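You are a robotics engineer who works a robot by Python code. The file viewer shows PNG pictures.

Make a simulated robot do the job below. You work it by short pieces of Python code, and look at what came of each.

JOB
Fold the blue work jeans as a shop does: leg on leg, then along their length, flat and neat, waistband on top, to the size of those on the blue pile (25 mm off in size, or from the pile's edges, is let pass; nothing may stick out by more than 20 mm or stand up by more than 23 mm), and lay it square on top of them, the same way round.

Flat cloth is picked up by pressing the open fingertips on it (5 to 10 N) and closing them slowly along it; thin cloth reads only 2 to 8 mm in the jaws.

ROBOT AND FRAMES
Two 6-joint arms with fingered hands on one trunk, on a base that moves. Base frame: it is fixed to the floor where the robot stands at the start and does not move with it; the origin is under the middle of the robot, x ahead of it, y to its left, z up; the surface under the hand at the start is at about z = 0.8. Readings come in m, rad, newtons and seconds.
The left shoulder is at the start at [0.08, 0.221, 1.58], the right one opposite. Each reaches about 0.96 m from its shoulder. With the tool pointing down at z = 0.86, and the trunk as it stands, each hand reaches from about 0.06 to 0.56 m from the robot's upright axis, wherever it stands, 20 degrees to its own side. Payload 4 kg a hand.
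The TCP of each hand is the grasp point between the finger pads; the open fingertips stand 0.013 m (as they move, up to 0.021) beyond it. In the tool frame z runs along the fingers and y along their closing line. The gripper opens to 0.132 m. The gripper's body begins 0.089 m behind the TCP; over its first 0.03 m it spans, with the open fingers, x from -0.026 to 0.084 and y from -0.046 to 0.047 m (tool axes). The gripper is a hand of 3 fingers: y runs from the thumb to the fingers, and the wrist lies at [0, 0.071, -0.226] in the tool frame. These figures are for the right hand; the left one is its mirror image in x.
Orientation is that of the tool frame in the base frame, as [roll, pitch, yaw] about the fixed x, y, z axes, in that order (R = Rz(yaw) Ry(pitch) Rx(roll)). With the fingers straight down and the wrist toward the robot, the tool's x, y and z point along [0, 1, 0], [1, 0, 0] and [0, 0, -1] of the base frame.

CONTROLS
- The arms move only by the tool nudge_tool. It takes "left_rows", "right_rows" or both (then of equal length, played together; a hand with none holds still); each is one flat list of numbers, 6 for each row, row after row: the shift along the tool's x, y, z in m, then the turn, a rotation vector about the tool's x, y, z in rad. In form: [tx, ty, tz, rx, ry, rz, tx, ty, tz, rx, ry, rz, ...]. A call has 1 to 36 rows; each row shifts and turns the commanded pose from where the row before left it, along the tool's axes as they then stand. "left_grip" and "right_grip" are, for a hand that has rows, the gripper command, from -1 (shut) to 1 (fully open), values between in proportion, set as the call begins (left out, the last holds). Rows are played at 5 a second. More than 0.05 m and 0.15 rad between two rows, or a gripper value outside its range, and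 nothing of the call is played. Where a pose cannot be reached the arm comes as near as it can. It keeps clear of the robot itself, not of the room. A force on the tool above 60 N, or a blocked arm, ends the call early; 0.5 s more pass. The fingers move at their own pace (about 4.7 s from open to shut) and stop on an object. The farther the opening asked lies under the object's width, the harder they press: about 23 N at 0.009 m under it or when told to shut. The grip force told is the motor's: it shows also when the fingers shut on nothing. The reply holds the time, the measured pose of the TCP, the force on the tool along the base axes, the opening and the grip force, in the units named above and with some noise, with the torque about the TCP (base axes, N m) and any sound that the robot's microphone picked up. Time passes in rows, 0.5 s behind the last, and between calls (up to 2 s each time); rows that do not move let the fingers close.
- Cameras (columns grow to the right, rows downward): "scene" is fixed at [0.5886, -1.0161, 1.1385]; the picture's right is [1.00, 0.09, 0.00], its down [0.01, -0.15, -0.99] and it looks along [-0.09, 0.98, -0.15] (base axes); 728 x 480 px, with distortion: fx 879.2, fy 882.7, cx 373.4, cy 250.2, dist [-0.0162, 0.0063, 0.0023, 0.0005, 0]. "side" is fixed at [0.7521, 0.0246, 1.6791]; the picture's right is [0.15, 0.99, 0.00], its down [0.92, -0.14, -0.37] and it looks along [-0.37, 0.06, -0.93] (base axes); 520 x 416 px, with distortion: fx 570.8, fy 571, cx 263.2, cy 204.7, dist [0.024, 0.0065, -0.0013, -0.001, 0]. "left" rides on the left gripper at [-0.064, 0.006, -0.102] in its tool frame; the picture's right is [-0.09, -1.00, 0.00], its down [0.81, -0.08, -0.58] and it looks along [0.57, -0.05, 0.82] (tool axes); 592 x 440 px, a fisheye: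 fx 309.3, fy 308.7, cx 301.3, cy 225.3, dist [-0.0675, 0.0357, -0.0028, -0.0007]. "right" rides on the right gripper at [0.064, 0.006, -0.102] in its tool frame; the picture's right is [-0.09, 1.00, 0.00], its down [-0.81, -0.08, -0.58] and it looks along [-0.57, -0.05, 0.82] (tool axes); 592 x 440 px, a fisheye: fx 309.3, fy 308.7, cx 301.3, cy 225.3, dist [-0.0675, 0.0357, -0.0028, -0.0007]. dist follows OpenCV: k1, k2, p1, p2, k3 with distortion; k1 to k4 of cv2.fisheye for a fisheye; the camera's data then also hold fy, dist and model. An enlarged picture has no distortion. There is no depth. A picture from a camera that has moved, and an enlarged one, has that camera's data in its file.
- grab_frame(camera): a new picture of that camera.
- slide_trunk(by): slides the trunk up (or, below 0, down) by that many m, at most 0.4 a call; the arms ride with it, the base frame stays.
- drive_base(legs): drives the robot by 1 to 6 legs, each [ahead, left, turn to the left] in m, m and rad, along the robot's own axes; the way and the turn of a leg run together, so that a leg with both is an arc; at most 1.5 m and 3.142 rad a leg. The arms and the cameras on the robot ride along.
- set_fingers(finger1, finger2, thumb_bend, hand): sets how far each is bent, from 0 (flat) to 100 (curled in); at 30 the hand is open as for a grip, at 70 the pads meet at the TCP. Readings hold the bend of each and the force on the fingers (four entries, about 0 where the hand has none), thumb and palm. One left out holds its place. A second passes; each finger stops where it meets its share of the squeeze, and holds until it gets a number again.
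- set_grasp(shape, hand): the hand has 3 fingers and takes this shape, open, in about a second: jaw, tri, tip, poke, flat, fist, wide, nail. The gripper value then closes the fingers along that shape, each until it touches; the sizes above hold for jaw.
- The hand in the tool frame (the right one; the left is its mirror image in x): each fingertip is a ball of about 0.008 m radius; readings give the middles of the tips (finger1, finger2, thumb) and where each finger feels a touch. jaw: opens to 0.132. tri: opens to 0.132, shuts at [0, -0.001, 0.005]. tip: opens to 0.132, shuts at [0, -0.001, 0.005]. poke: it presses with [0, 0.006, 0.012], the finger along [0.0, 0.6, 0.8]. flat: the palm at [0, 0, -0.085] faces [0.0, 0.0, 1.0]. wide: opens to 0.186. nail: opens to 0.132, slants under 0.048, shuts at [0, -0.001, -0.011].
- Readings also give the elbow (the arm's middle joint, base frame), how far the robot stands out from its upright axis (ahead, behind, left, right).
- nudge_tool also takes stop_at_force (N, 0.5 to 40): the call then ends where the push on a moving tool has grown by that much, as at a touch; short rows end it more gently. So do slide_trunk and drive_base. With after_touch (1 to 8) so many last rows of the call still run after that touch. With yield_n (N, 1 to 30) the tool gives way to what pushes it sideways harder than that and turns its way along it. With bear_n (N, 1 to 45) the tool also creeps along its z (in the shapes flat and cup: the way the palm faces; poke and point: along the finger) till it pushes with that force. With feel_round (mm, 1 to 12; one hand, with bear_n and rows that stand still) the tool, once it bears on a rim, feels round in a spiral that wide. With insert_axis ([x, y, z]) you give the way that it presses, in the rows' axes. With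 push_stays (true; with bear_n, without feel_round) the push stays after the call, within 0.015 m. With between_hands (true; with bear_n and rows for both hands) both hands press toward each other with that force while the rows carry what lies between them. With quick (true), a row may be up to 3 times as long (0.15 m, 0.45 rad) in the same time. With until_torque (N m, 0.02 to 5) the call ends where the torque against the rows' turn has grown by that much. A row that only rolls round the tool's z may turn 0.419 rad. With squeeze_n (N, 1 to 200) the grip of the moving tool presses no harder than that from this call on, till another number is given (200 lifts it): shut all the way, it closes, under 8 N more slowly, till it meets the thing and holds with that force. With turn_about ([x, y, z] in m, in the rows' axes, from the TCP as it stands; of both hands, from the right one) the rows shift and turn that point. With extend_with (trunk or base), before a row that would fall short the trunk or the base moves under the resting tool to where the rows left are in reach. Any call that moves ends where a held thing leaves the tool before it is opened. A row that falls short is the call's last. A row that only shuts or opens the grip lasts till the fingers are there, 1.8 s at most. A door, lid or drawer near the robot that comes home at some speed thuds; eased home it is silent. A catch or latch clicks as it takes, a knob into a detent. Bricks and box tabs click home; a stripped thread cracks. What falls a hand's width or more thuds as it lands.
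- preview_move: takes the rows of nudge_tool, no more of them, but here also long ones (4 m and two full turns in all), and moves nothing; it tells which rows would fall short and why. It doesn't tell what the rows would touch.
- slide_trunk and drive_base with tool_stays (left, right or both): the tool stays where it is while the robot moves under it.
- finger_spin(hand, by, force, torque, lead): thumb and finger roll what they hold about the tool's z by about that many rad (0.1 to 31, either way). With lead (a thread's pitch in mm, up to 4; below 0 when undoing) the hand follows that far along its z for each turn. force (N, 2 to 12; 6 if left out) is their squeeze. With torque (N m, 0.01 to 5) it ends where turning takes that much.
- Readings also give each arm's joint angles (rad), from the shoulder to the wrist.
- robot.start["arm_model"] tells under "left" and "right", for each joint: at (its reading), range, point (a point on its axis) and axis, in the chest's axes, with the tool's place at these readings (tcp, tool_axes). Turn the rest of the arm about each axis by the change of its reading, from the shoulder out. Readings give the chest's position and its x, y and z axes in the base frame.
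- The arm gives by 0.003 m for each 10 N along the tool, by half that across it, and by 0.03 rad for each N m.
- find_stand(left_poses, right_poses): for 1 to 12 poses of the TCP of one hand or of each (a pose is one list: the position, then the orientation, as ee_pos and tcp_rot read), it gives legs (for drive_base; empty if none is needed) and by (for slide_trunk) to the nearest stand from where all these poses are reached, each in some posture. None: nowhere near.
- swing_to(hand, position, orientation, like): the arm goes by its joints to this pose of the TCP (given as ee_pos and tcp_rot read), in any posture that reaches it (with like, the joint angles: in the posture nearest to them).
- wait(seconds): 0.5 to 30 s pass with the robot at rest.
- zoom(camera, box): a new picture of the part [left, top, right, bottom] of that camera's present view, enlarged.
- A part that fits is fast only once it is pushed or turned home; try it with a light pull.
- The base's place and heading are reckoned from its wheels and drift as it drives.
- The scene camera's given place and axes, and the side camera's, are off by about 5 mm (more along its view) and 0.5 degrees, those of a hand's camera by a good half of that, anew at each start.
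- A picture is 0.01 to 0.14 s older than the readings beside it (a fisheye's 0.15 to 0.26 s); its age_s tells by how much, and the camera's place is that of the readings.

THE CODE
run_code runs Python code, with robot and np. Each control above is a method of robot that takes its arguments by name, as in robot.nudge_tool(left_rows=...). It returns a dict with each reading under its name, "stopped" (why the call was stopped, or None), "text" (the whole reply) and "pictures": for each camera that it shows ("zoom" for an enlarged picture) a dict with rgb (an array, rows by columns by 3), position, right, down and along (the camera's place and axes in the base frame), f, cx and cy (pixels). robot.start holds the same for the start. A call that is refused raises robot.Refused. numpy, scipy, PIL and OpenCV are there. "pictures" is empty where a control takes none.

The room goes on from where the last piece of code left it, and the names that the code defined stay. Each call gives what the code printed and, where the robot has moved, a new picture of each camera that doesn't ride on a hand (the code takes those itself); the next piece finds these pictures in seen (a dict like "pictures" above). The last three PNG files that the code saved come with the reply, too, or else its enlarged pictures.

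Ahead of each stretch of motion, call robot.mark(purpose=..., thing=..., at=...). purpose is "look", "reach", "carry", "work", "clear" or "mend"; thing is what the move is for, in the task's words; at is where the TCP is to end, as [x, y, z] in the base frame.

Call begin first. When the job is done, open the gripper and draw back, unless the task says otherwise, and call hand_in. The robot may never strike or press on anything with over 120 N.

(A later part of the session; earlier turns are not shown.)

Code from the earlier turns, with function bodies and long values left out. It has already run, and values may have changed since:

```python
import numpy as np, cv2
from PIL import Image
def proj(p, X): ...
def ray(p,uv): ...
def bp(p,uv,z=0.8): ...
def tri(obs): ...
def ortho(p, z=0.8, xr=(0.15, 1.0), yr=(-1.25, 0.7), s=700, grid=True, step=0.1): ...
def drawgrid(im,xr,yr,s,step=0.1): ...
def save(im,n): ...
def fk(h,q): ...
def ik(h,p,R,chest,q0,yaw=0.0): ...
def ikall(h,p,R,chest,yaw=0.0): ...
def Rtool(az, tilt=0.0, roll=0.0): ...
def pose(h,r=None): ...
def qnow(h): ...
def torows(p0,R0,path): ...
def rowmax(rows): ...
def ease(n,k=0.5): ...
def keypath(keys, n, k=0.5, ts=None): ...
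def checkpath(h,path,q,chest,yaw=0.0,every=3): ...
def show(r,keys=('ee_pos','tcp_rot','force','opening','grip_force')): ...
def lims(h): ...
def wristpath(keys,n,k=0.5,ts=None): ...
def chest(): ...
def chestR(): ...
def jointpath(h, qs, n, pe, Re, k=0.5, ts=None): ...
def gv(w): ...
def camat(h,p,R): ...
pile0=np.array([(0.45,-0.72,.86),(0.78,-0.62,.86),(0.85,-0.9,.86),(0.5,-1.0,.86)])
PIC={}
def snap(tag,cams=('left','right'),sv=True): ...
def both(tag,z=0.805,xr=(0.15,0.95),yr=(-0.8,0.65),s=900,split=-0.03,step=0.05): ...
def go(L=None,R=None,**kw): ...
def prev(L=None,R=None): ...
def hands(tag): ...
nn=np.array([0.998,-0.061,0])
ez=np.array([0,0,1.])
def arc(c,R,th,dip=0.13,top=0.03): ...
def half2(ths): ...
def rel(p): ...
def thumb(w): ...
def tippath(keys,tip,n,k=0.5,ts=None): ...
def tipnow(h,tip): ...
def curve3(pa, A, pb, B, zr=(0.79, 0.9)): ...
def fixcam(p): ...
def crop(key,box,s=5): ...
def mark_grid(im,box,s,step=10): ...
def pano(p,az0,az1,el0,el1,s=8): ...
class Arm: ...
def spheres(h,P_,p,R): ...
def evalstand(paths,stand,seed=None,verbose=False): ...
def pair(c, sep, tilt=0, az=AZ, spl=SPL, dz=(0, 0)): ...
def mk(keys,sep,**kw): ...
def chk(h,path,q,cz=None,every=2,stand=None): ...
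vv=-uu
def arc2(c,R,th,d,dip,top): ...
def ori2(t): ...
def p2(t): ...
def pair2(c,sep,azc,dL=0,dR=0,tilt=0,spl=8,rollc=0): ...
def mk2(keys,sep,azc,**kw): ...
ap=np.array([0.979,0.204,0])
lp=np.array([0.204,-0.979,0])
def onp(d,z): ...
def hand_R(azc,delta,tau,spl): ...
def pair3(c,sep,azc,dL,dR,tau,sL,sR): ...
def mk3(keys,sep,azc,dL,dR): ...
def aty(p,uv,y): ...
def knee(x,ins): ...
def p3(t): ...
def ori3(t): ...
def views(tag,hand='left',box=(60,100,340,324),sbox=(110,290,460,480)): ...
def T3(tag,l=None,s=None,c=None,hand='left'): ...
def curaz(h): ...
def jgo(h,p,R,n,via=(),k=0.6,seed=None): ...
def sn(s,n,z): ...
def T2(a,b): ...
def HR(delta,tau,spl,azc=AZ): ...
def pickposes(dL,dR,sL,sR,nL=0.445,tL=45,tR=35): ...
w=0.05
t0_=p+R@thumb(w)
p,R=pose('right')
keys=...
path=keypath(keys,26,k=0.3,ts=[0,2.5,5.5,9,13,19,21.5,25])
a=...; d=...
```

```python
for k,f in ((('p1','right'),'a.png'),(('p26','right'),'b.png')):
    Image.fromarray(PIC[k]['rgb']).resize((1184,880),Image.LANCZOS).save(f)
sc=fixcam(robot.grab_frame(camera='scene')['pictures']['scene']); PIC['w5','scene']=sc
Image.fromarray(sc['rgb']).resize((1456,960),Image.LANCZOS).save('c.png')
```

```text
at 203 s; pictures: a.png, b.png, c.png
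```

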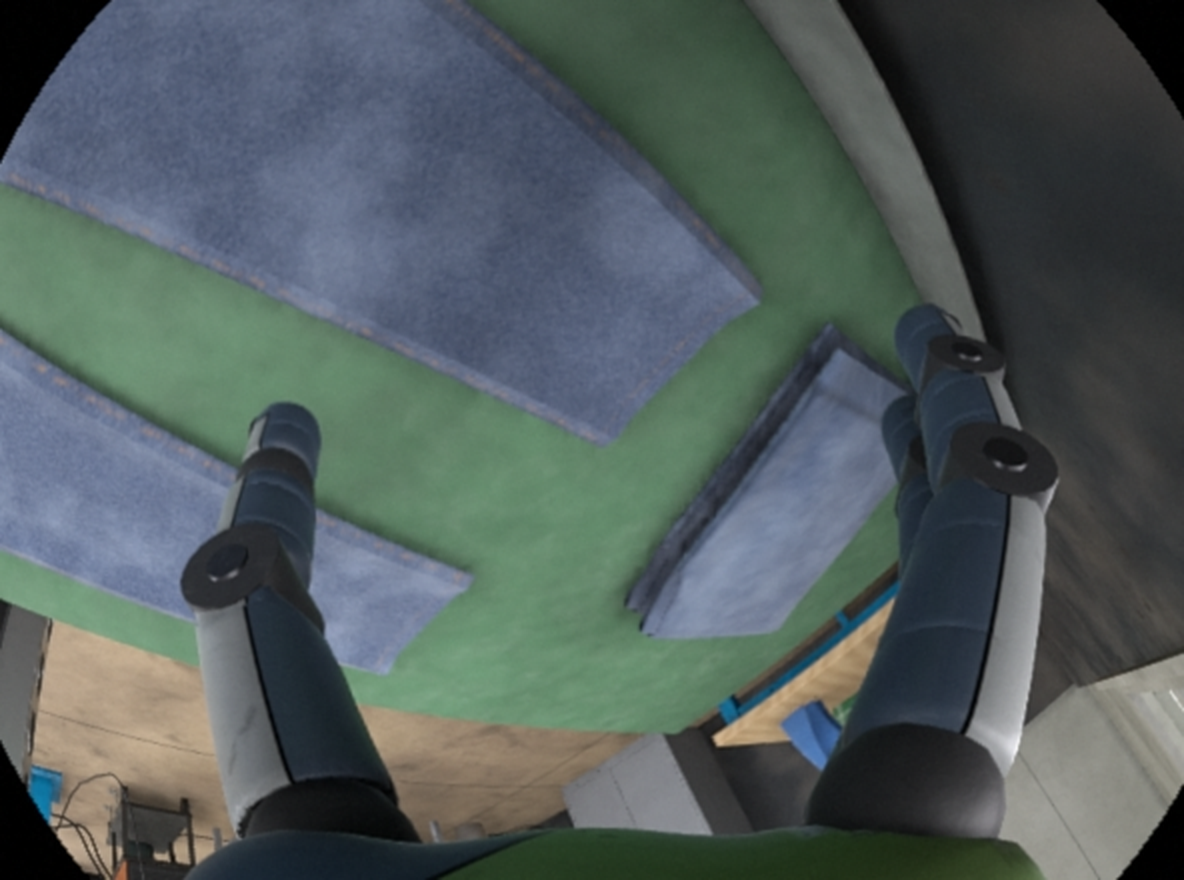

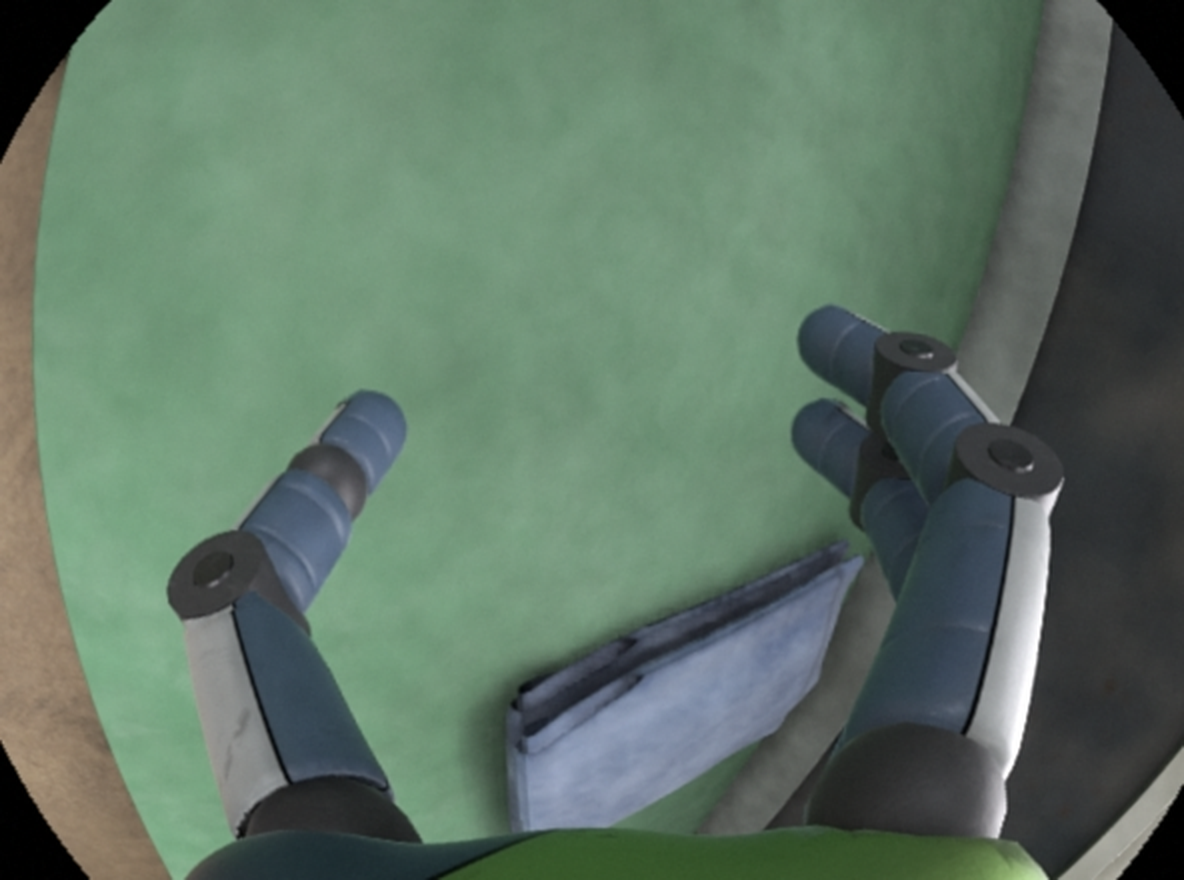

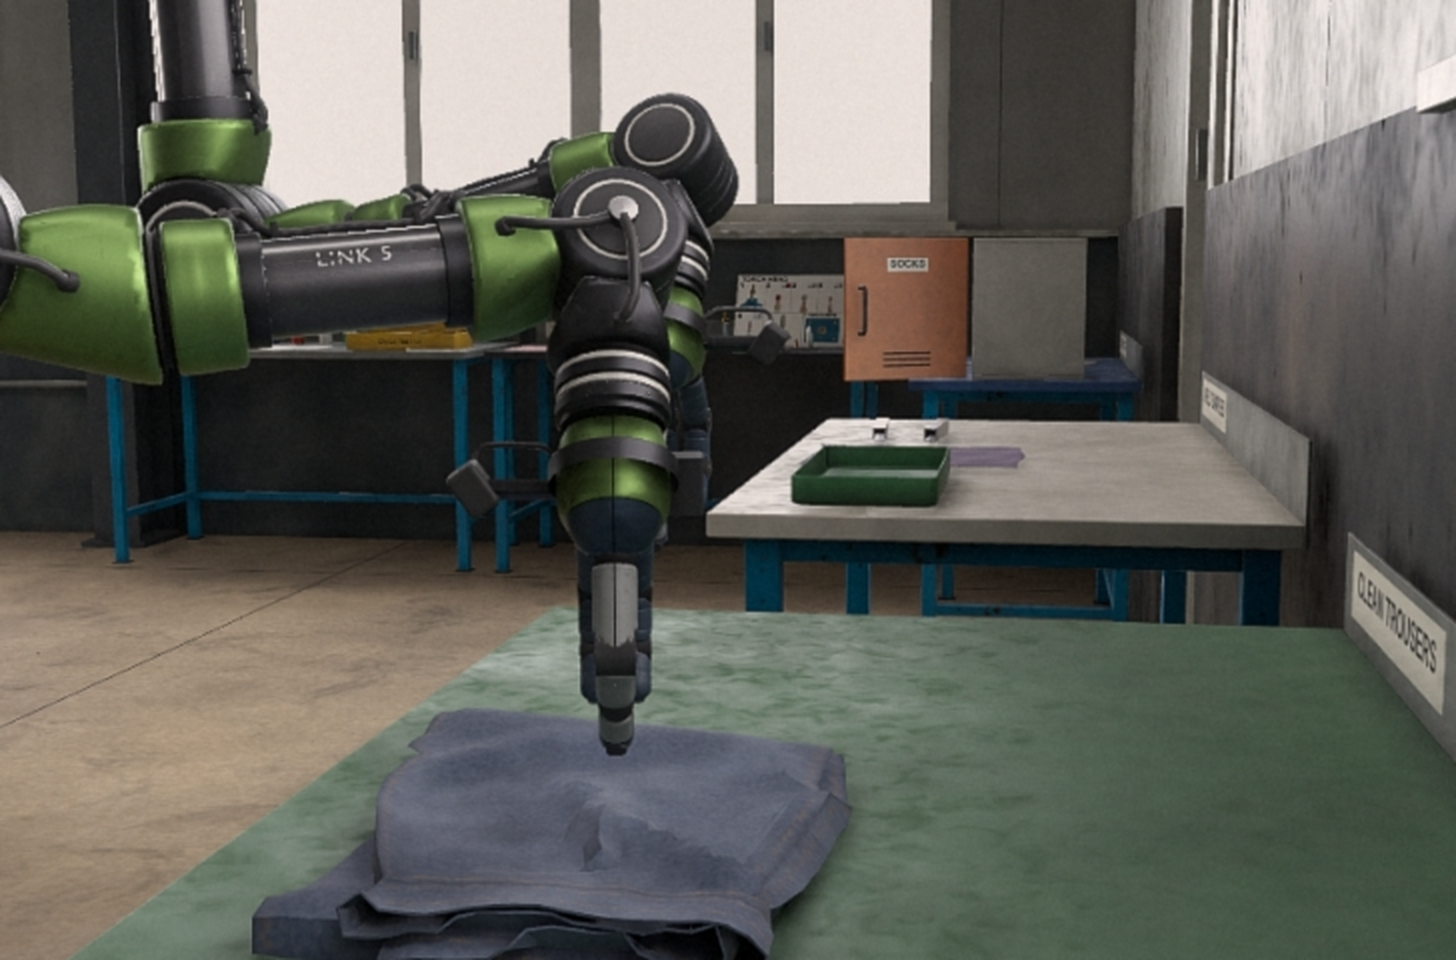

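```python
def rd(p,uv):
    X=np.ravel(bp(p,(np.array(uv,float)+0.5)/2-0.5,0.0)); o=np.array(p['position']); d=X-o
    if d@np.array(p['along'])<0: d=-d
    return o,d/np.linalg.norm(d)
def line_nz(obs):
    A_=[];b_=[]
    for p,uv in obs:
        o,d=rd(p,uv); dn=np.array([d@nn,d[2]]); dn/=np.linalg.norm(dn); m=np.array([-dn[1],dn[0]])
        A_.append(m); b_.append(m@np.array([o@nn,o[2]]))
    x=np.linalg.lstsq(np.array(A_),np.array(b_),rcond=None)[0]; return x,np.array(A_)@x-b_
p1_=PIC['p1','right']; p26=PIC['p26','right']
print('dado top',line_nz([(sc,(1210,189)),(sc,(1400,120)),(p26,(1058,878)),(p26,(1184,750)),(p1_,(1090,684)),(p1_,(1184,655))]))
print('upstand top',line_nz([(sc,(1352,534)),(sc,(1456,612)),(p26,(1112,30)),(p26,(1020,410)),(p1_,(838,0)),(p1_,(975,310))]))
print('upstand foot',line_nz([(sc,(1345,628)),(sc,(1456,765)),(p26,(1045,0)),(p26,(962,340)),(p1_,(748,0)),(p1_,(925,300))]))
for nm,X in dict(farleft=(0.79,-0.645,0.85),farright=(0.826,-0.826,0.85),gripL=(0.7645,-0.757,0.875),gripR=(0.787,-0.865,0.875)).items(): print(nm,np.array(X)@nn)
```

```text
dado top (array([0.93 , 1.247]), array([-0.008, -0.001,  0.004,  0.001,  0.002,  0.003]))
upstand top (array([0.948, 0.889]), array([-0.003, -0.008,  0.005, -0.   ,  0.002,  0.005]))
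upstand foot (array([0.949, 0.792]), array([-0.006, -0.002,  0.002,  0.001,  0.002,  0.003]))
farleft 0.827765
farright 0.874734
gripL 0.809148
gripR 0.838191
at 203 s; pictures: none, as the robot has not moved
```

```python
def orthoSN(p,z,sr=(-0.3,0.55),nr=(0.2,0.65),k=1400,step=0.05):
    ss=sr[0]+np.arange(int((sr[1]-sr[0])*k))/k; ns=nr[0]+np.arange(int((nr[1]-nr[0])*k))/k
    Sg,Ng=np.meshgrid(ss,ns); X=Sg[...,None]*vv+Ng[...,None]*nn+z*ez
    U=proj(p,X).astype(np.float32); im=cv2.remap(np.ascontiguousarray(p['rgb']),U[...,0],U[...,1],cv2.INTER_CUBIC)
    im=np.clip(im.astype(float)*1.35-20,0,255).astype(np.uint8); ov=im.copy()
    for s_ in np.arange(np.ceil(sr[0]/step)*step,sr[1],step):
        u=int((s_-sr[0])*k); cv2.line(ov,(u,0),(u,im.shape[0]),(255,255,0),1); cv2.putText(im,'%.2f'%s_,(u+2,12),0,0.4,(255,255,0),1); cv2.putText(ov,'%.2f'%s_,(u+2,12),0,0.4,(255,255,0),1)
    for n_ in np.arange(np.ceil(nr[0]/step)*step,nr[1],step):
        v=int((n_-nr[0])*k); cv2.line(ov,(0,v),(im.shape[1],v),(255,255,0),1); cv2.putText(im,'%.2f'%n_,(2,v-2),0,0.4,(255,255,0),1); cv2.putText(ov,'%.2f'%n_,(2,v-2),0,0.4,(255,255,0),1)
    return cv2.addWeighted(im,0.7,ov,0.3,0)
save(orthoSN(PIC['p29','side'],0.82),'a.png')
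save(orthoSN(PIC['p24','side'],0.82),'b.png')
save(orthoSN(PIC['w3','sz'],0.825,sr=(-0.3,0.25),k=2000),'c.png')
```

```text
at 203 s; pictures: a.png, b.png, c.png
```

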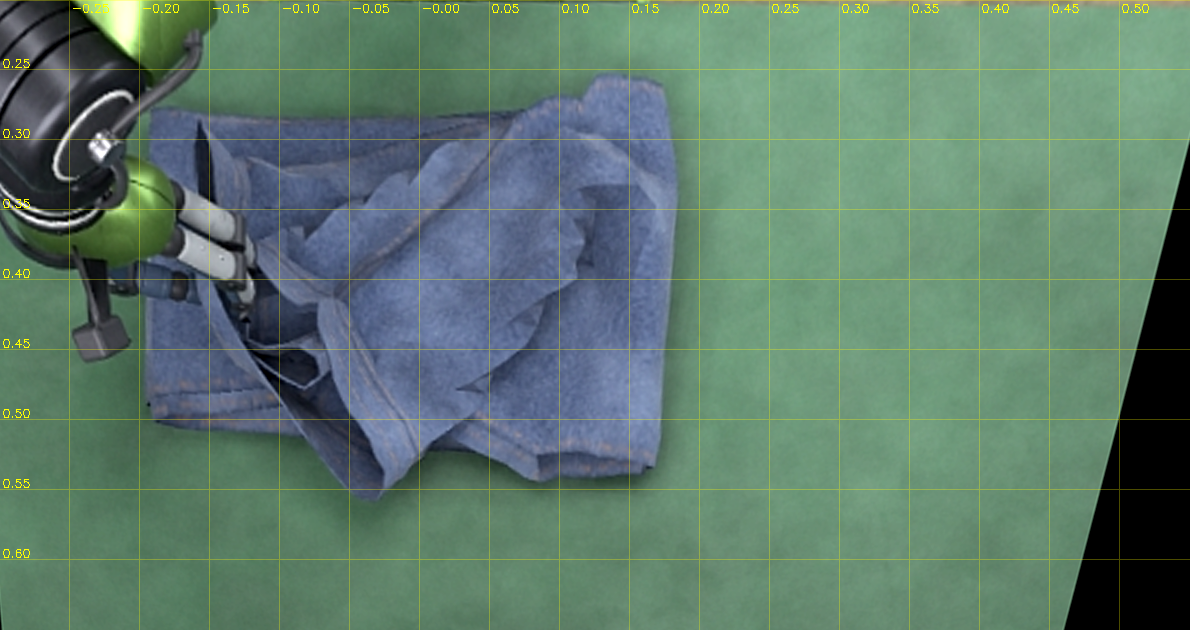

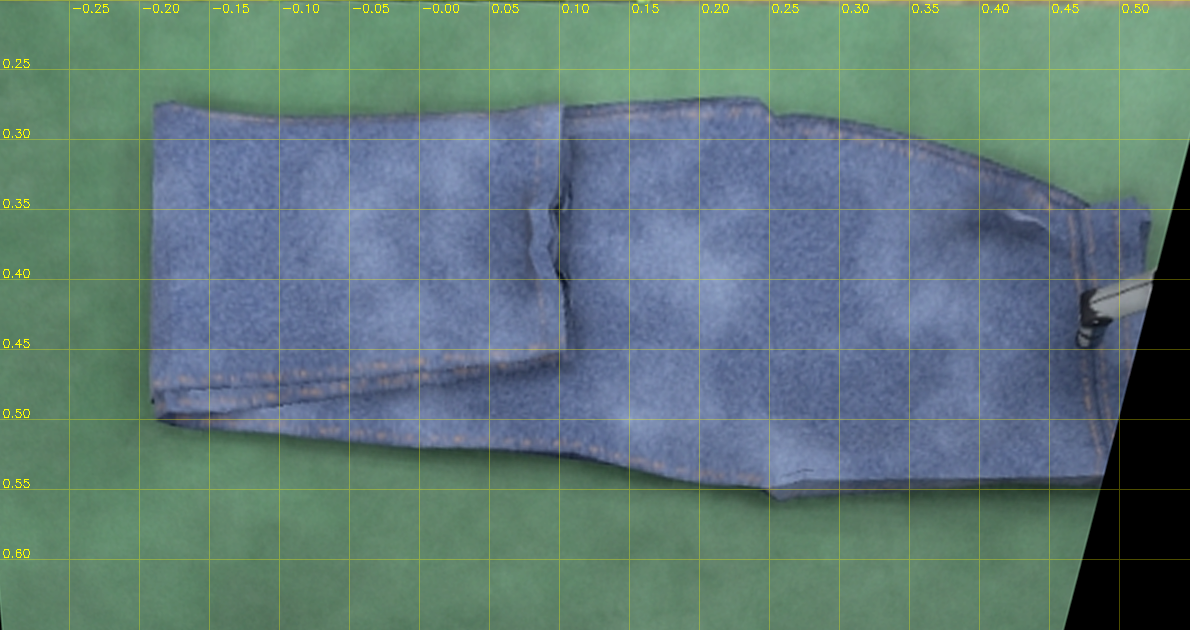

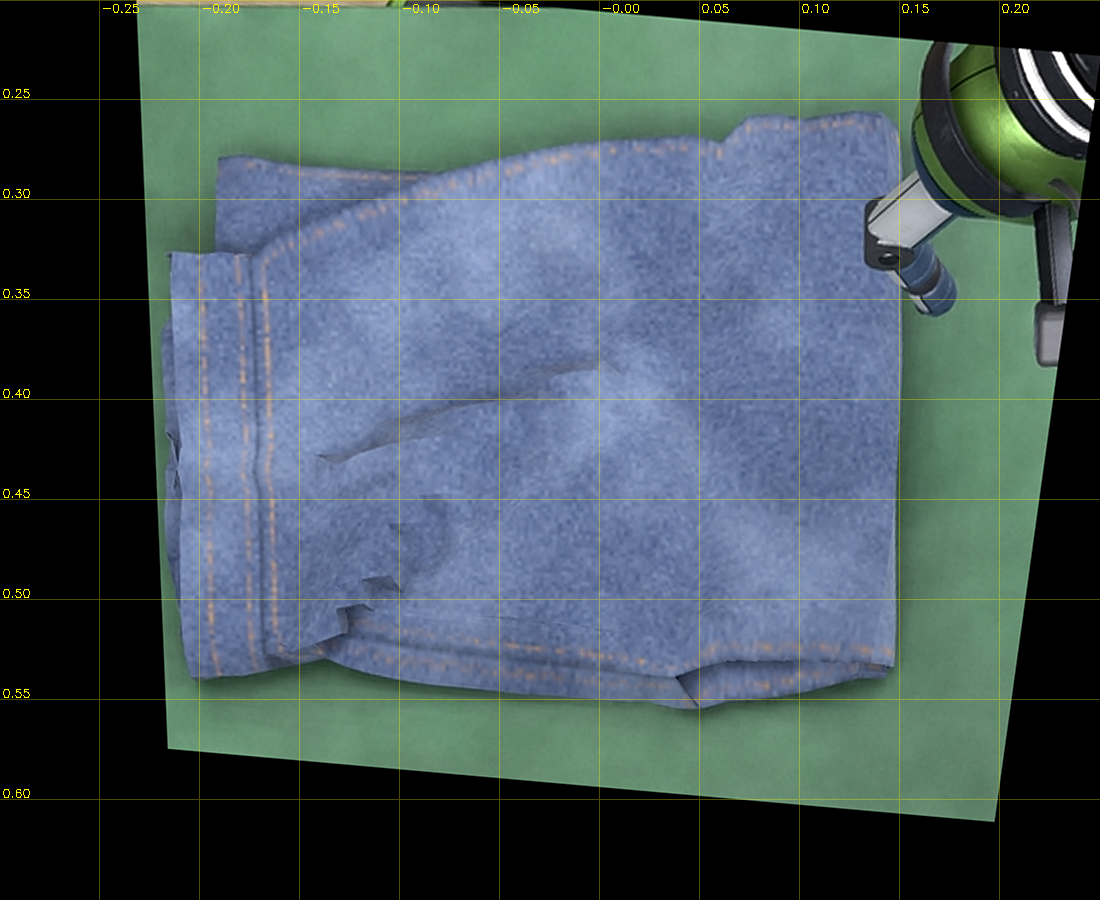

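```python
p,R=pose('right')
a0=sn(-0.0615,0.40,0.83); a1=sn(-0.06,0.3105,0.83)
path=keypath([[*p,100,8,0],[*(a0+ez*0.03),75,0,0],[*a0,75,0,0]],8)+keypath([[*a0,75,0,0],[*a1,165,0,0]],14)
q=chk('right',path,qnow('right'),every=3)
# bite, hang, lay-down
def pairY(c,azc,tau,sep=0.12,spl=8):
    R0=Rtool(azc); left=R0[:,0]
    return {'left':(np.array(c)+left*sep/2,hand_R(azc,0,tau,-spl)),'right':(np.array(c)-left*sep/2,hand_R(azc,0,tau,spl))}
def mkY(keys,**kw):
    ps=[pairY(k[:3],k[3],k[4],**kw) for k in keys]; return {h:[p[h] for p in ps] for h in ('left','right')}
o=pairY((0.2,0,0.8),0,60); print(o['left'][0],o['left'][0]+o['left'][1]@np.array([0,0.071,-0.226]))
SY={'left':[-0.3,0.2,1.4,0,-1,0],'right':[-0.3,0.2,1.4,0,-1,0]}
BY=mkY([[*sn(-0.09,0.07,0.79),-3.5,72],[*sn(-0.09,0.175,0.81),-3.5,68],[*sn(-0.09,0.24,0.92),-3.5,50],[*sn(-0.09,0.30,1.0),-3.5,40]])
for st in [(-0.40,-0.06,-3.5,1.30),(-0.40,-0.06,-3.5,1.40),(-0.32,-0.06,-3.5,1.40),(-0.32,-0.06,-3.5,1.525)]:
    print(st); evalstand(BY,st,SY,True)
def onq(a,l,z): return a*ap+l*lp+z*ez
LY=mkY([[*onq(0.45,0.97,1.19),11.8,40],[*onq(0.64,0.97,1.17),11.8,40],[*onq(0.55,0.97,1.11),11.8,40],[*onq(0.44,0.97,0.99),11.8,45],[*onq(0.346,0.97,0.88),11.8,60],[*onq(0.26,0.97,0.88),11.8,60]])
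for st in [(0.05,-0.88,5,1.55),(0.05,-0.88,0,1.50),(0.0,-0.88,5,1.5)]:
    print(st); evalstand(LY,st,SY,True)
pl_=PIC['w3','left']
for uv in [(370,785),(680,850),(120,655)]:
    print([np.ravel(bp(pl_,(np.array(uv)+0.5)/2-0.5,z_)) for z_ in (0.0,0.2)])
```

```text
r 0 [ 0.426 -0.113  0.908] [-0.417 -0.014  1.663 -0.568 -1.812 -1.347] err 0.000 elb [ 0.107 -0.208  1.15 ] wr [ 0.421 -0.068  1.14 ]
  r 3 [ 0.402 -0.092  0.889] [-0.522  0.022  1.554 -0.546 -1.994 -0.987] err 0.000 elb [ 0.117 -0.198  1.152] wr [ 0.414 -0.027  1.116]
  r 6 [ 0.395 -0.086  0.847] [-0.544  0.057  1.385 -0.497 -1.942 -0.829] err 0.000 elb [ 0.128 -0.191  1.154] wr [ 0.414 -0.017  1.073]
  r 9 [ 0.387 -0.085  0.83 ] [-0.576  0.028  1.367 -0.541 -1.843 -0.912] err 0.000 elb [ 0.118 -0.195  1.152] wr [ 0.395 -0.015  1.056]
  r 12 [ 0.367 -0.084  0.83 ] [-0.647 -0.072  1.476 -0.636 -1.696 -1.152] err 0.000 elb [ 0.086 -0.215  1.149] wr [ 0.35  -0.015  1.056]
  r 15 [ 0.343 -0.082  0.83 ] [-0.721 -0.195  1.595 -0.699 -1.476 -1.421] err 0.000 elb [ 0.05  -0.244  1.15 ] wr [ 0.299 -0.026  1.056]
  r 18 [ 0.321 -0.08   0.83 ] [-0.769 -0.303  1.685 -0.707 -1.245 -1.67 ] err 0.000 elb [ 0.023 -0.274  1.156] wr [ 0.259 -0.045  1.056]
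  r 21 [ 0.306 -0.079  0.83 ] [-0.785 -0.369  1.734 -0.681 -1.081 -1.852] err 0.000 elb [ 0.006 -0.292  1.162] wr [ 0.238 -0.061  1.056]
right err 0.0000 margin 0.00 step 0.13
[0.2  0.06 0.8 ] [0.042 0.091 0.973]
(-0.4, -0.06, -3.5, 1.3)
0 [-0.594 -0.378  2.023 -0.225 -1.131  0.516] [-0.556 -0.393  2.034 -0.206 -1.118  0.477] clr -0.025 col 0.098 err 0.000
1 [-0.404 -0.101  1.883 -0.086 -1.298  0.291] [-0.376 -0.112  1.893 -0.072 -1.296  0.262] clr -0.025 col 0.108 err 0.000
2 [-0.3    0.313  1.855  0.058 -1.977  0.229] [-0.278  0.306  1.865  0.062 -1.982  0.209] clr -0.025 col 0.129 err 0.000
3 [-0.246  0.66   1.616  0.137 -2.007  0.244] [-0.228  0.655  1.628  0.137 -2.007  0.227] clr -0.039 col 0.146 err 0.097
(-0.4, -0.06, -3.5, 1.4)
0 [-0.595 -0.331  1.693 -0.271 -0.856  0.6  ] [-0.557 -0.346  1.704 -0.25  -0.843  0.554] clr -0.025 col 0.098 err 0.000
1 [-0.405 -0.09   1.579 -0.098 -1.008  0.321] [-0.376 -0.1    1.59  -0.083 -1.005  0.287] clr -0.025 col 0.109 err 0.000
2 [-0.3    0.221  1.675  0.054 -1.706  0.214] [-0.278  0.213  1.686  0.058 -1.71   0.192] clr -0.025 col 0.124 err 0.000
3 [-0.248  0.538  1.49   0.117 -2.007  0.209] [-0.23   0.531  1.5    0.117 -2.007  0.191] clr -0.026 col 0.141 err 0.002
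(-0.32, -0.06, -3.5, 1.4)
0 [-0.863 -0.474  1.788 -0.428 -0.901  0.941] [-0.785 -0.511  1.808 -0.397 -0.856  0.859] clr -0.026 col 0.108 err 0.000
1 [-0.537 -0.271  1.746 -0.17  -1.01   0.477] [-0.47  -0.297  1.766 -0.135 -0.995  0.4  ] clr -0.025 col 0.093 err 0.000
2 [-0.375  0.03   1.915  0.04  -1.752  0.287] [-0.324  0.012  1.935  0.049 -1.757  0.239] clr -0.026 col 0.114 err 0.000
3 [-0.299  0.351  1.796  0.123 -2.007  0.275] [-0.258  0.338  1.817  0.124 -2.007  0.236] clr -0.034 col 0.130 err 0.048
(-0.32, -0.06, -3.5, 1.525)
0 [-0.865 -0.295  1.245 -0.631 -0.586  1.214] [-0.787 -0.329  1.269 -0.605 -0.541  1.128] clr -0.026 col 0.108 err 0.000
1 [-0.538 -0.138  1.233 -0.243 -0.638  0.584] [-0.471 -0.164  1.257 -0.196 -0.624  0.487] clr -0.025 col 0.101 err 0.000
2 [-0.375  0.002  1.58   0.04  -1.389  0.273] [-0.324 -0.017  1.601  0.049 -1.393  0.221] clr -0.025 col 0.113 err 0.000
3 [-0.3    0.254  1.552  0.107 -1.782  0.234] [-0.258  0.239  1.573  0.108 -1.792  0.193] clr -0.025 col 0.126 err 0.000
(0.05, -0.88, 5, 1.55)
0 [-0.386  0.348  1.953  0.126 -2.007  0.497] [-0.202  0.342  1.972  0.145 -2.007  0.092] clr -0.035 col 0.128 err 0.115
1 [-0.239  0.759  1.156  0.108 -1.884  0.303] [-0.179  0.806  1.069  0.112 -1.875  0.005] clr -0.025 col 0.150 err 0.115
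2 [-0.298  0.474  1.474  0.107 -1.911  0.365] [-0.189  0.494  1.44   0.115 -1.933  0.022] clr -0.025 col 0.136 err 0.115
3 [-0.422  0.108  1.616  0.051 -1.602  0.451] [-0.212  0.092  1.636  0.099 -1.639  0.01 ] clr -0.025 col 0.117 err 0.115
4 [-0.667 -0.14   1.46  -0.19  -1.008  0.753] [-0.261 -0.23   1.541  0.071 -0.96   0.003] clr -0.026 col 0.085 err 0.115
5 [-0.909 -0.277  1.581 -0.268 -1.046  1.024] [-0.326 -0.441  1.695  0.046 -0.899  0.076] clr -0.025 col 0.080 err 0.115
(0.05, -0.88, 0, 1.5)
0 [-0.294  0.396  2.114  0.155 -2.007  0.533] [-0.288  0.47   1.976  0.167 -2.007  0.12 ] clr -0.027 col 0.133 err 0.172
1 [-0.148  0.748  1.329  0.116 -2.007  0.318] [-0.27   0.917  1.004  0.115 -1.921  0.013] clr -0.026 col 0.153 err 0.172
2 [-0.208  0.468  1.639  0.115 -2.007  0.381] [-0.28   0.591  1.429  0.119 -2.007  0.036] clr -0.027 col 0.138 err 0.172
3 [-0.337  0.071  1.808  0.051 -1.756  0.461] [-0.302  0.161  1.696  0.101 -1.767  0.026] clr -0.025 col 0.117 err 0.172
4 [-0.6   -0.229  1.692 -0.182 -1.153  0.745] [-0.35  -0.216  1.68   0.065 -1.113  0.017] clr -0.025 col 0.091 err 0.172
5 [-0.865 -0.362  1.797 -0.263 -1.184  1.031] [-0.409 -0.435  1.845  0.044 -1.056  0.08 ] clr -0.025 col 0.088 err 0.172
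(0.0, -0.88, 5, 1.5)
0 [-0.355  0.531  1.835  0.135 -2.007  0.479] [-0.171  0.526  1.858  0.156 -2.007  0.076] clr -0.035 col 0.137 err 0.143
1 [-0.228  0.975  0.89   0.107 -1.835  0.286] [-0.16   1.034  0.772  0.11  -1.809 -0.023] clr -0.025 col 0.158 err 0.143
2 [-0.28   0.648  1.328  0.109 -1.941  0.35 ] [-0.166  0.668  1.292  0.116 -1.961  0.002] clr -0.025 col 0.144 err 0.143
3 [-0.387  0.249  1.578  0.056 -1.707  0.422] [-0.18   0.234  1.598  0.104 -1.746 -0.011] clr -0.025 col 0.124 err 0.143
4 [-0.588 -0.065  1.536 -0.148 -1.145  0.638] [-0.208 -0.145  1.615  0.085 -1.124 -0.043] clr -0.025 col 0.100 err 0.143
5 [-0.782 -0.223  1.687 -0.212 -1.173  0.846] [-0.24  -0.368  1.8    0.074 -1.083 -0.01 ] clr -0.025 col 0.071 err 0.143
[array([-2.806,  1.605,  0.   ]), array([-2.192,  1.334,  0.2  ])]
[array([-2.776, -0.167,  0.   ]), array([-2.168, -0.107,  0.2  ])]
[array([-2.437,  3.577,  0.   ]), array([-1.891,  2.938,  0.2  ])]
at 203 s; pictures: none, as the robot has not moved
```

```python
p,R=pose('right')
a0=sn(-0.0615,0.40,0.846)
path=keypath([[*p,100,8,0],[*(a0+np.array([0.012,-0.008,0.035])),84,4,0],[*a0,75,0,0]],12,ts=[0,1,2])
q=chk('right',path,qnow('right'),every=0)
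robot.mark(purpose='reach',thing='blue work jeans',at=[float(v) for v in a0])
r=show(go(R=path,right_grip=1.0))
r=show(robot.nudge_tool(right_rows=[0]*6*5,bear_n=18))
print(r['text'])
views('t0','right')
```

```text
right err 0.0002 margin 0.07 step 0.07
t 205.5 stopped: None
  left {'ee_pos': [0.4198, 0.1705, 0.9704], 'tcp_rot': [2.969, -0.007, 3.078], 'force': [-0.4, 0.6, -0.9], 'opening': 0.0698, 'grip_force': 0.0}
  right {'ee_pos': [0.3958, -0.0856, 0.8462], 'tcp_rot': [-3.14, 0.002, 2.882], 'force': [1.1, 0.6, 0.6], 'opening': 0.1315, 'grip_force': 0.1}
  chest [0.0027, 0.0006, 1.5254] base [0.001, -0.0006, 0.0]
t 206.8 stopped: None
  left {'ee_pos': [0.4192, 0.1704, 0.9706], 'tcp_rot': [2.969, -0.007, 3.078], 'force': [-0.4, 0.6, -1.0], 'opening': 0.0698, 'grip_force': 0.0}
  right {'ee_pos': [0.3958, -0.0851, 0.8284], 'tcp_rot': [3.14, 0.002, 2.882], 'force': [-0.3, -0.5, 9.7], 'opening': 0.1318, 'grip_force': 0.1}
  chest [0.0012, 0.0005, 1.5255] base [0.001, -0.0006, 0.0]
time_s: 206.8
left_ee_pos: [0.4192, 0.1704, 0.9706]
left_tcp_rot: [2.969, -0.007, 3.078]
left_force: [-0.4, 0.6, -1.0]
left_mean force: [-0.48, 0.47, -0.84]
left_torque: [-0.13, -0.05, 0.01]
left_opening: 0.0698
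left_grip_force: 0.0
left_shape: jaw
left_bend: [49.0, 49.0, 48.0]
left_finger forces: [0.0, 0.0, 0.0, 0.0, 0.1, 0.0]
left_fingertips: [[-0.0116, 0.0433, 0.0046], [0.0119, 0.0435, 0.0053], [0.0001, -0.0457, 0.0046]]
left_joint angles: [-0.058, -0.093, 0.0, 1.941, 0.545, -1.817, 1.71]
left_elbow: [0.083, 0.221, 1.149]
right_ee_pos: [0.3958, -0.0851, 0.8284]
right_tcp_rot: [3.14, 0.002, 2.882]
right_force: [-0.3, -0.5, 9.7]
right_mean force: [0.16, 0.28, 3.18]
right_torque: [0.03, 0.12, -0.03]
right_opening: 0.1318
right_grip_force: 0.1
right_shape: jaw
right_bend: [30.0, 30.0, 28.0]
right_finger forces: [0.0, 0.0, 0.0, 0.0, 0.0, 0.0]
right_fingertips: [[0.0118, 0.0744, 0.0047], [-0.0118, 0.0736, 0.0047], [-0.0003, -0.0764, 0.0039]]
right_joint angles: [-0.55, 0.059, 0.0, 1.33, -0.487, -1.892, -0.796]
right_elbow: [0.131, -0.189, 1.154]
right joints allow a turn about the tool's z of: [0.349, -2.094]
trunk travel left (down, up): [-0.778, 0.062]
robot x, y, heading: [0.001, -0.0006, 0.0]
stands out: [0.51, 0.29, 0.3, 0.32]
chest position: [0.0012, 0.0005, 1.5255]
chest axes: [[1.0, -0.0001, -0.0008], [0.0001, 1.0, -0.0003], [0.0008, 0.0003, 1.0]]
at 207 s; pictures: scene, side, a.png, b.png, c.png
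```

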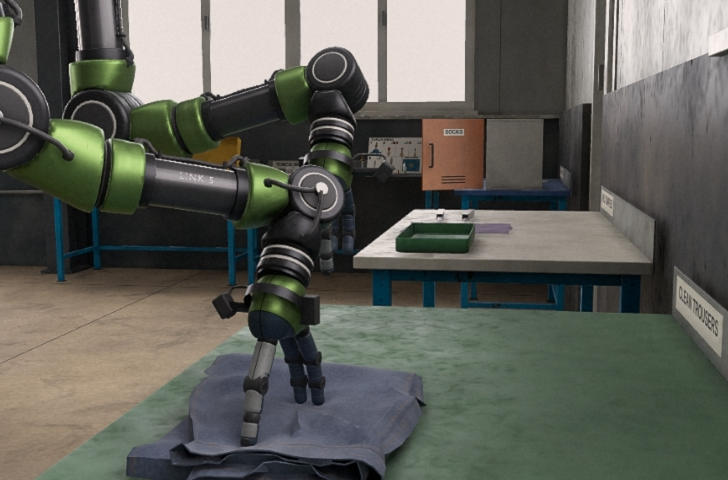

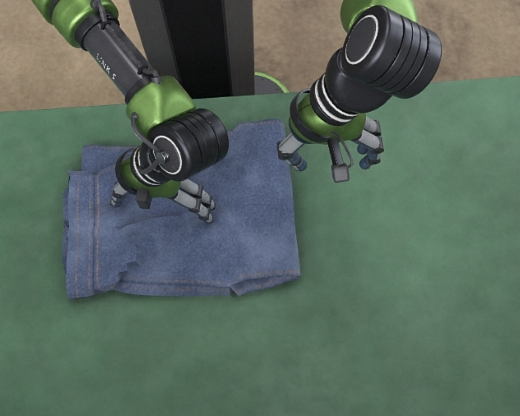

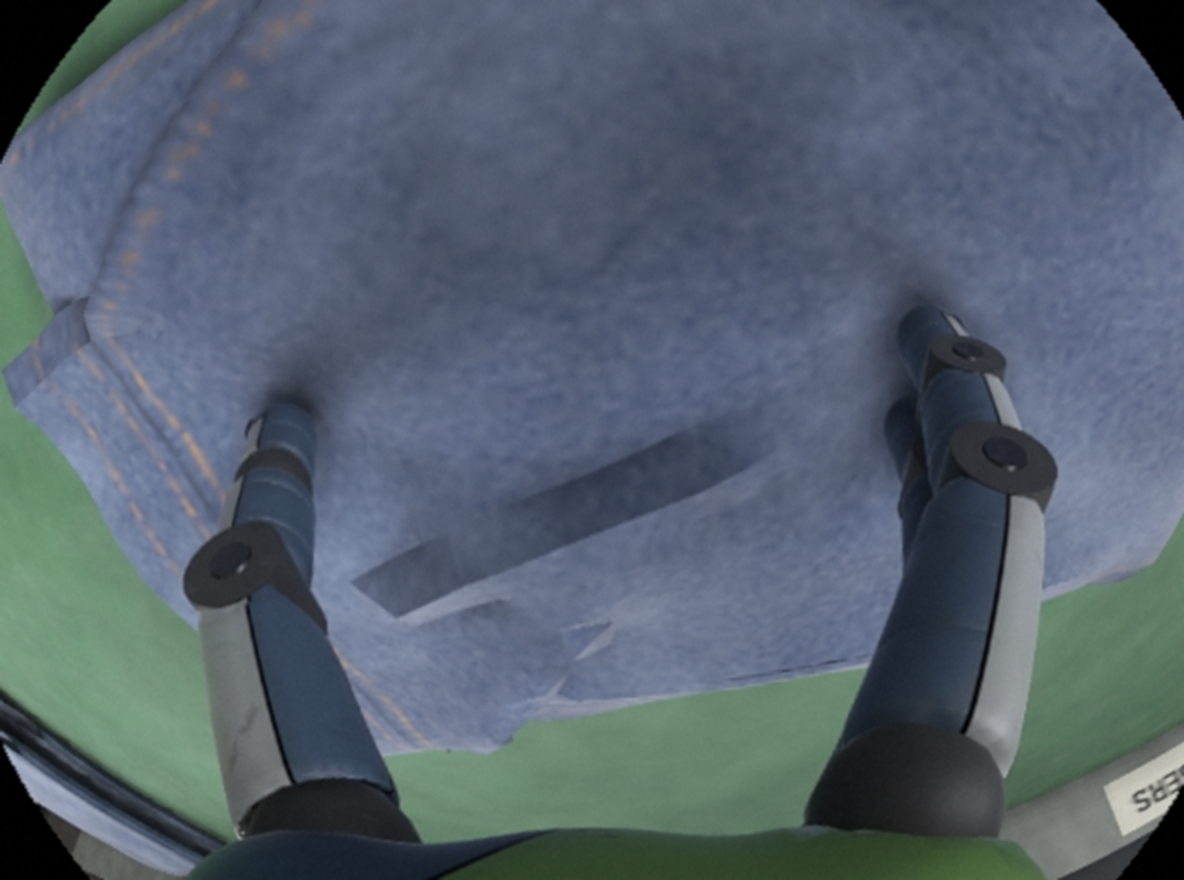

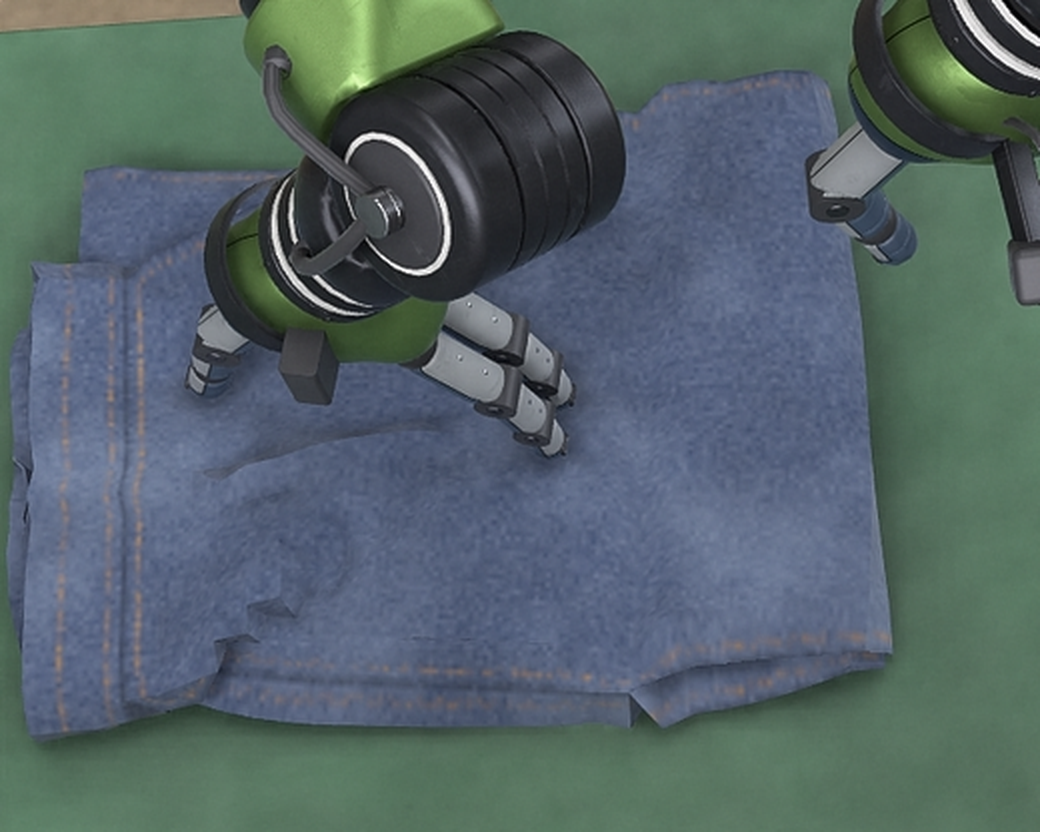

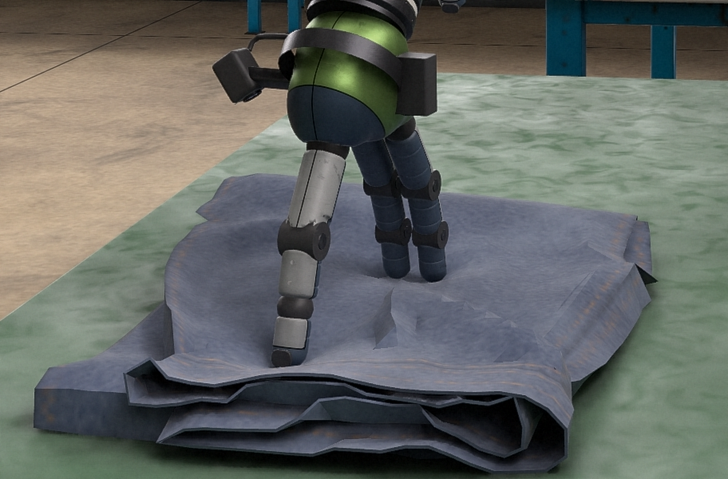

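```python
p,R=pose('right'); z0=p[2]
A0=p.copy(); A1=sn(-0.06,0.3105,z0)
def rotpath(f0,f1,n,z):
    fs=f0+(f1-f0)*ease(n,0.5); out=[]
    for f in fs:
        P_=A0+(A1-A0)*f; P_[2]=z; out.append((P_,Rtool(75+90*f)))
    return out
robot.mark(purpose='work',thing='blue work jeans',at=[float(v) for v in A1])
r=show(go(R=rotpath(0,1/6,5,z0),bear_n=18)); print(r['right_torque'])
views('t1','right')
```

```text
t 208.5 stopped: None
  left {'ee_pos': [0.4195, 0.1706, 0.9704], 'tcp_rot': [2.97, -0.007, 3.078], 'force': [-0.2, 0.9, -1.1], 'opening': 0.0698, 'grip_force': 0.1}
  right {'ee_pos': [0.3839, -0.0835, 0.8265], 'tcp_rot': [3.136, 0.002, 3.124], 'force': [2.9, -0.4, 16.5], 'opening': 0.1318, 'grip_force': 0.1}
  chest [0.0012, 0.0007, 1.5254] base [0.001, -0.0006, 0.0]
[0.25, 0.05, -0.56]
at 209 s; pictures: scene, side, a.png, b.png, c.png
```

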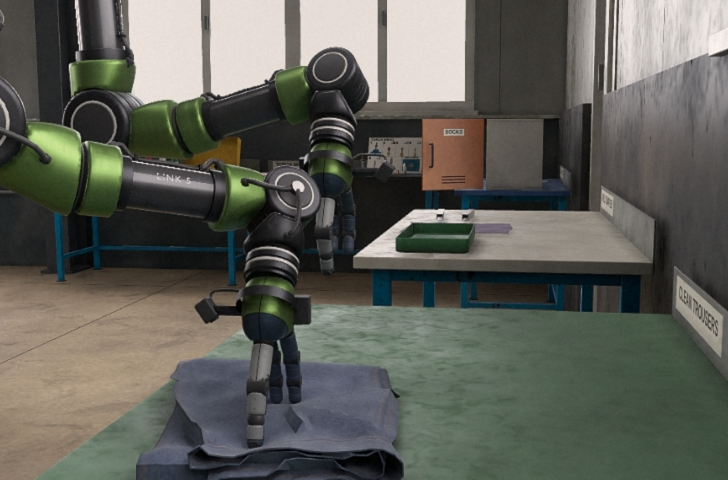

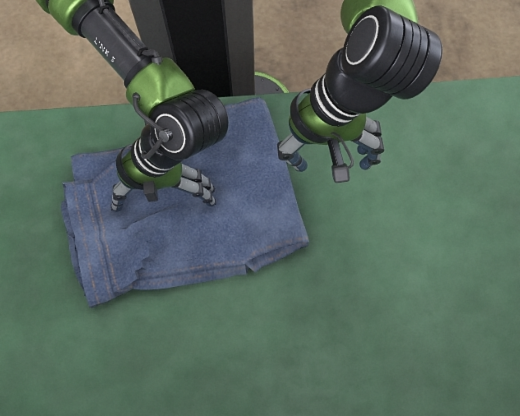

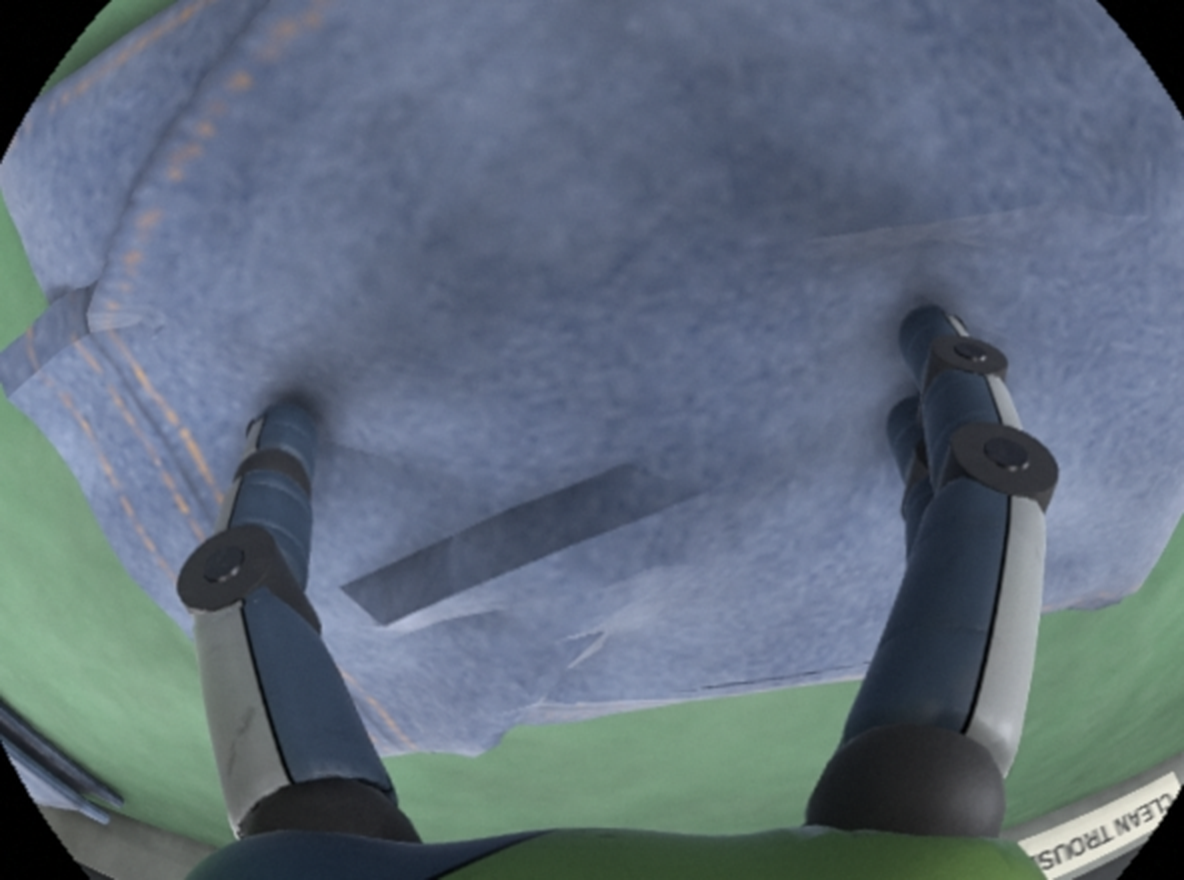

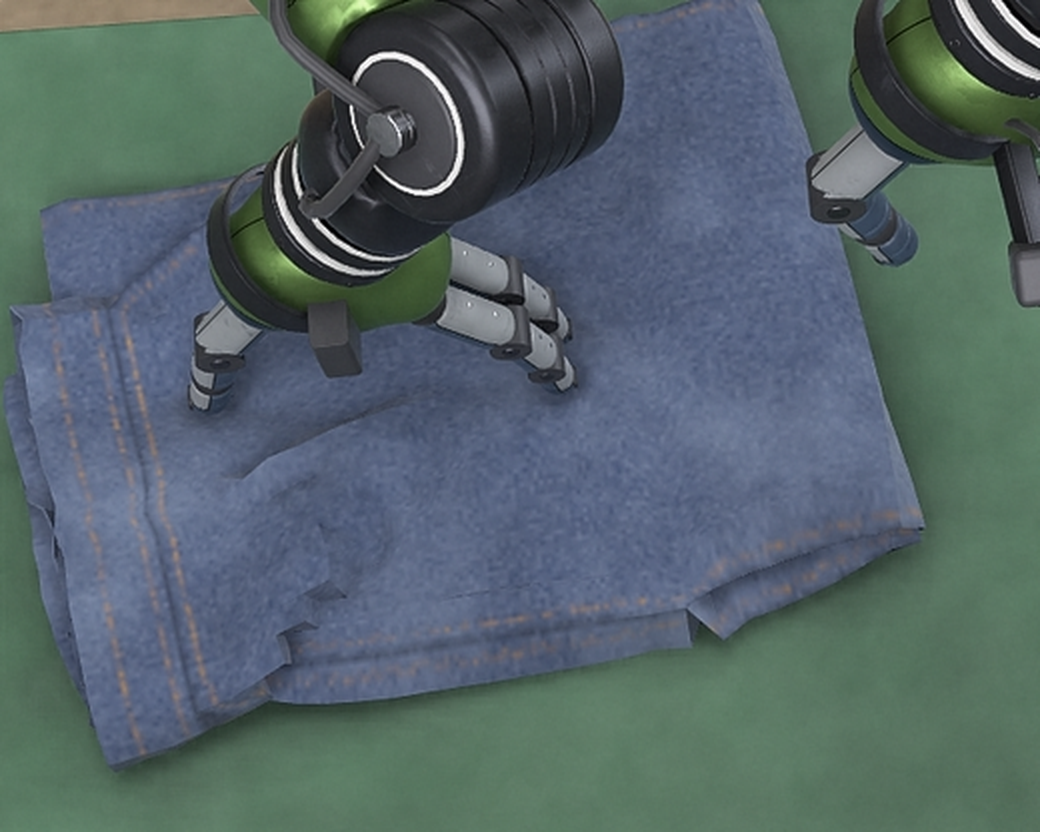

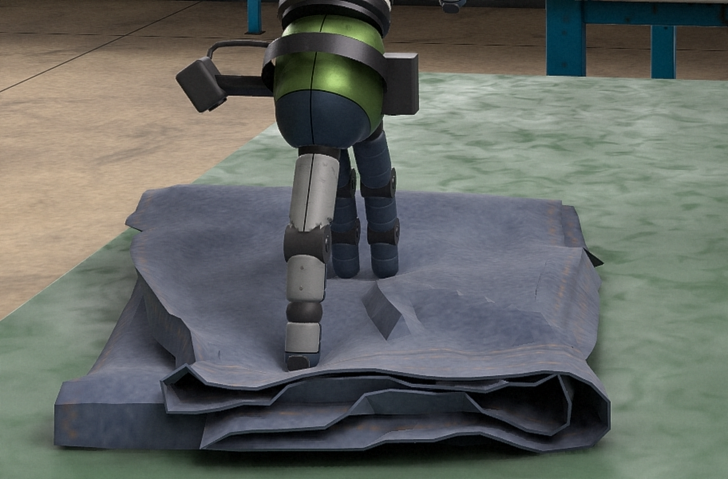

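```python
p,R=pose('right')
tg=sn(-0.06,0.333,p[2])
path=keypath([[*p,89,0,0],[*tg,166,0,0]],18,k=0.4)
q=chk('right',path,qnow('right'),every=0)
r=show(go(R=path,bear_n=17)); print(r['right_torque'])
views('t2','right',box=(20,20,340,276),sbox=(0,280,350,480))
```

```text
right err 0.0002 margin 0.23 step 0.06
t 213.1 stopped: None
  left {'ee_pos': [0.4193, 0.1704, 0.9708], 'tcp_rot': [2.969, -0.007, 3.078], 'force': [-0.4, 0.7, -0.7], 'opening': 0.0698, 'grip_force': 0.1}
  right {'ee_pos': [0.328, -0.0809, 0.8269], 'tcp_rot': [3.14, -0.005, -1.815], 'force': [3.4, 1.0, 15.5], 'opening': 0.1315, 'grip_force': 0.0}
  chest [0.0009, 0.0004, 1.5254] base [0.001, -0.0006, 0.0]
[-0.05, 0.31, -0.56]
at 214 s; pictures: scene, side, a.png, b.png, c.png
```

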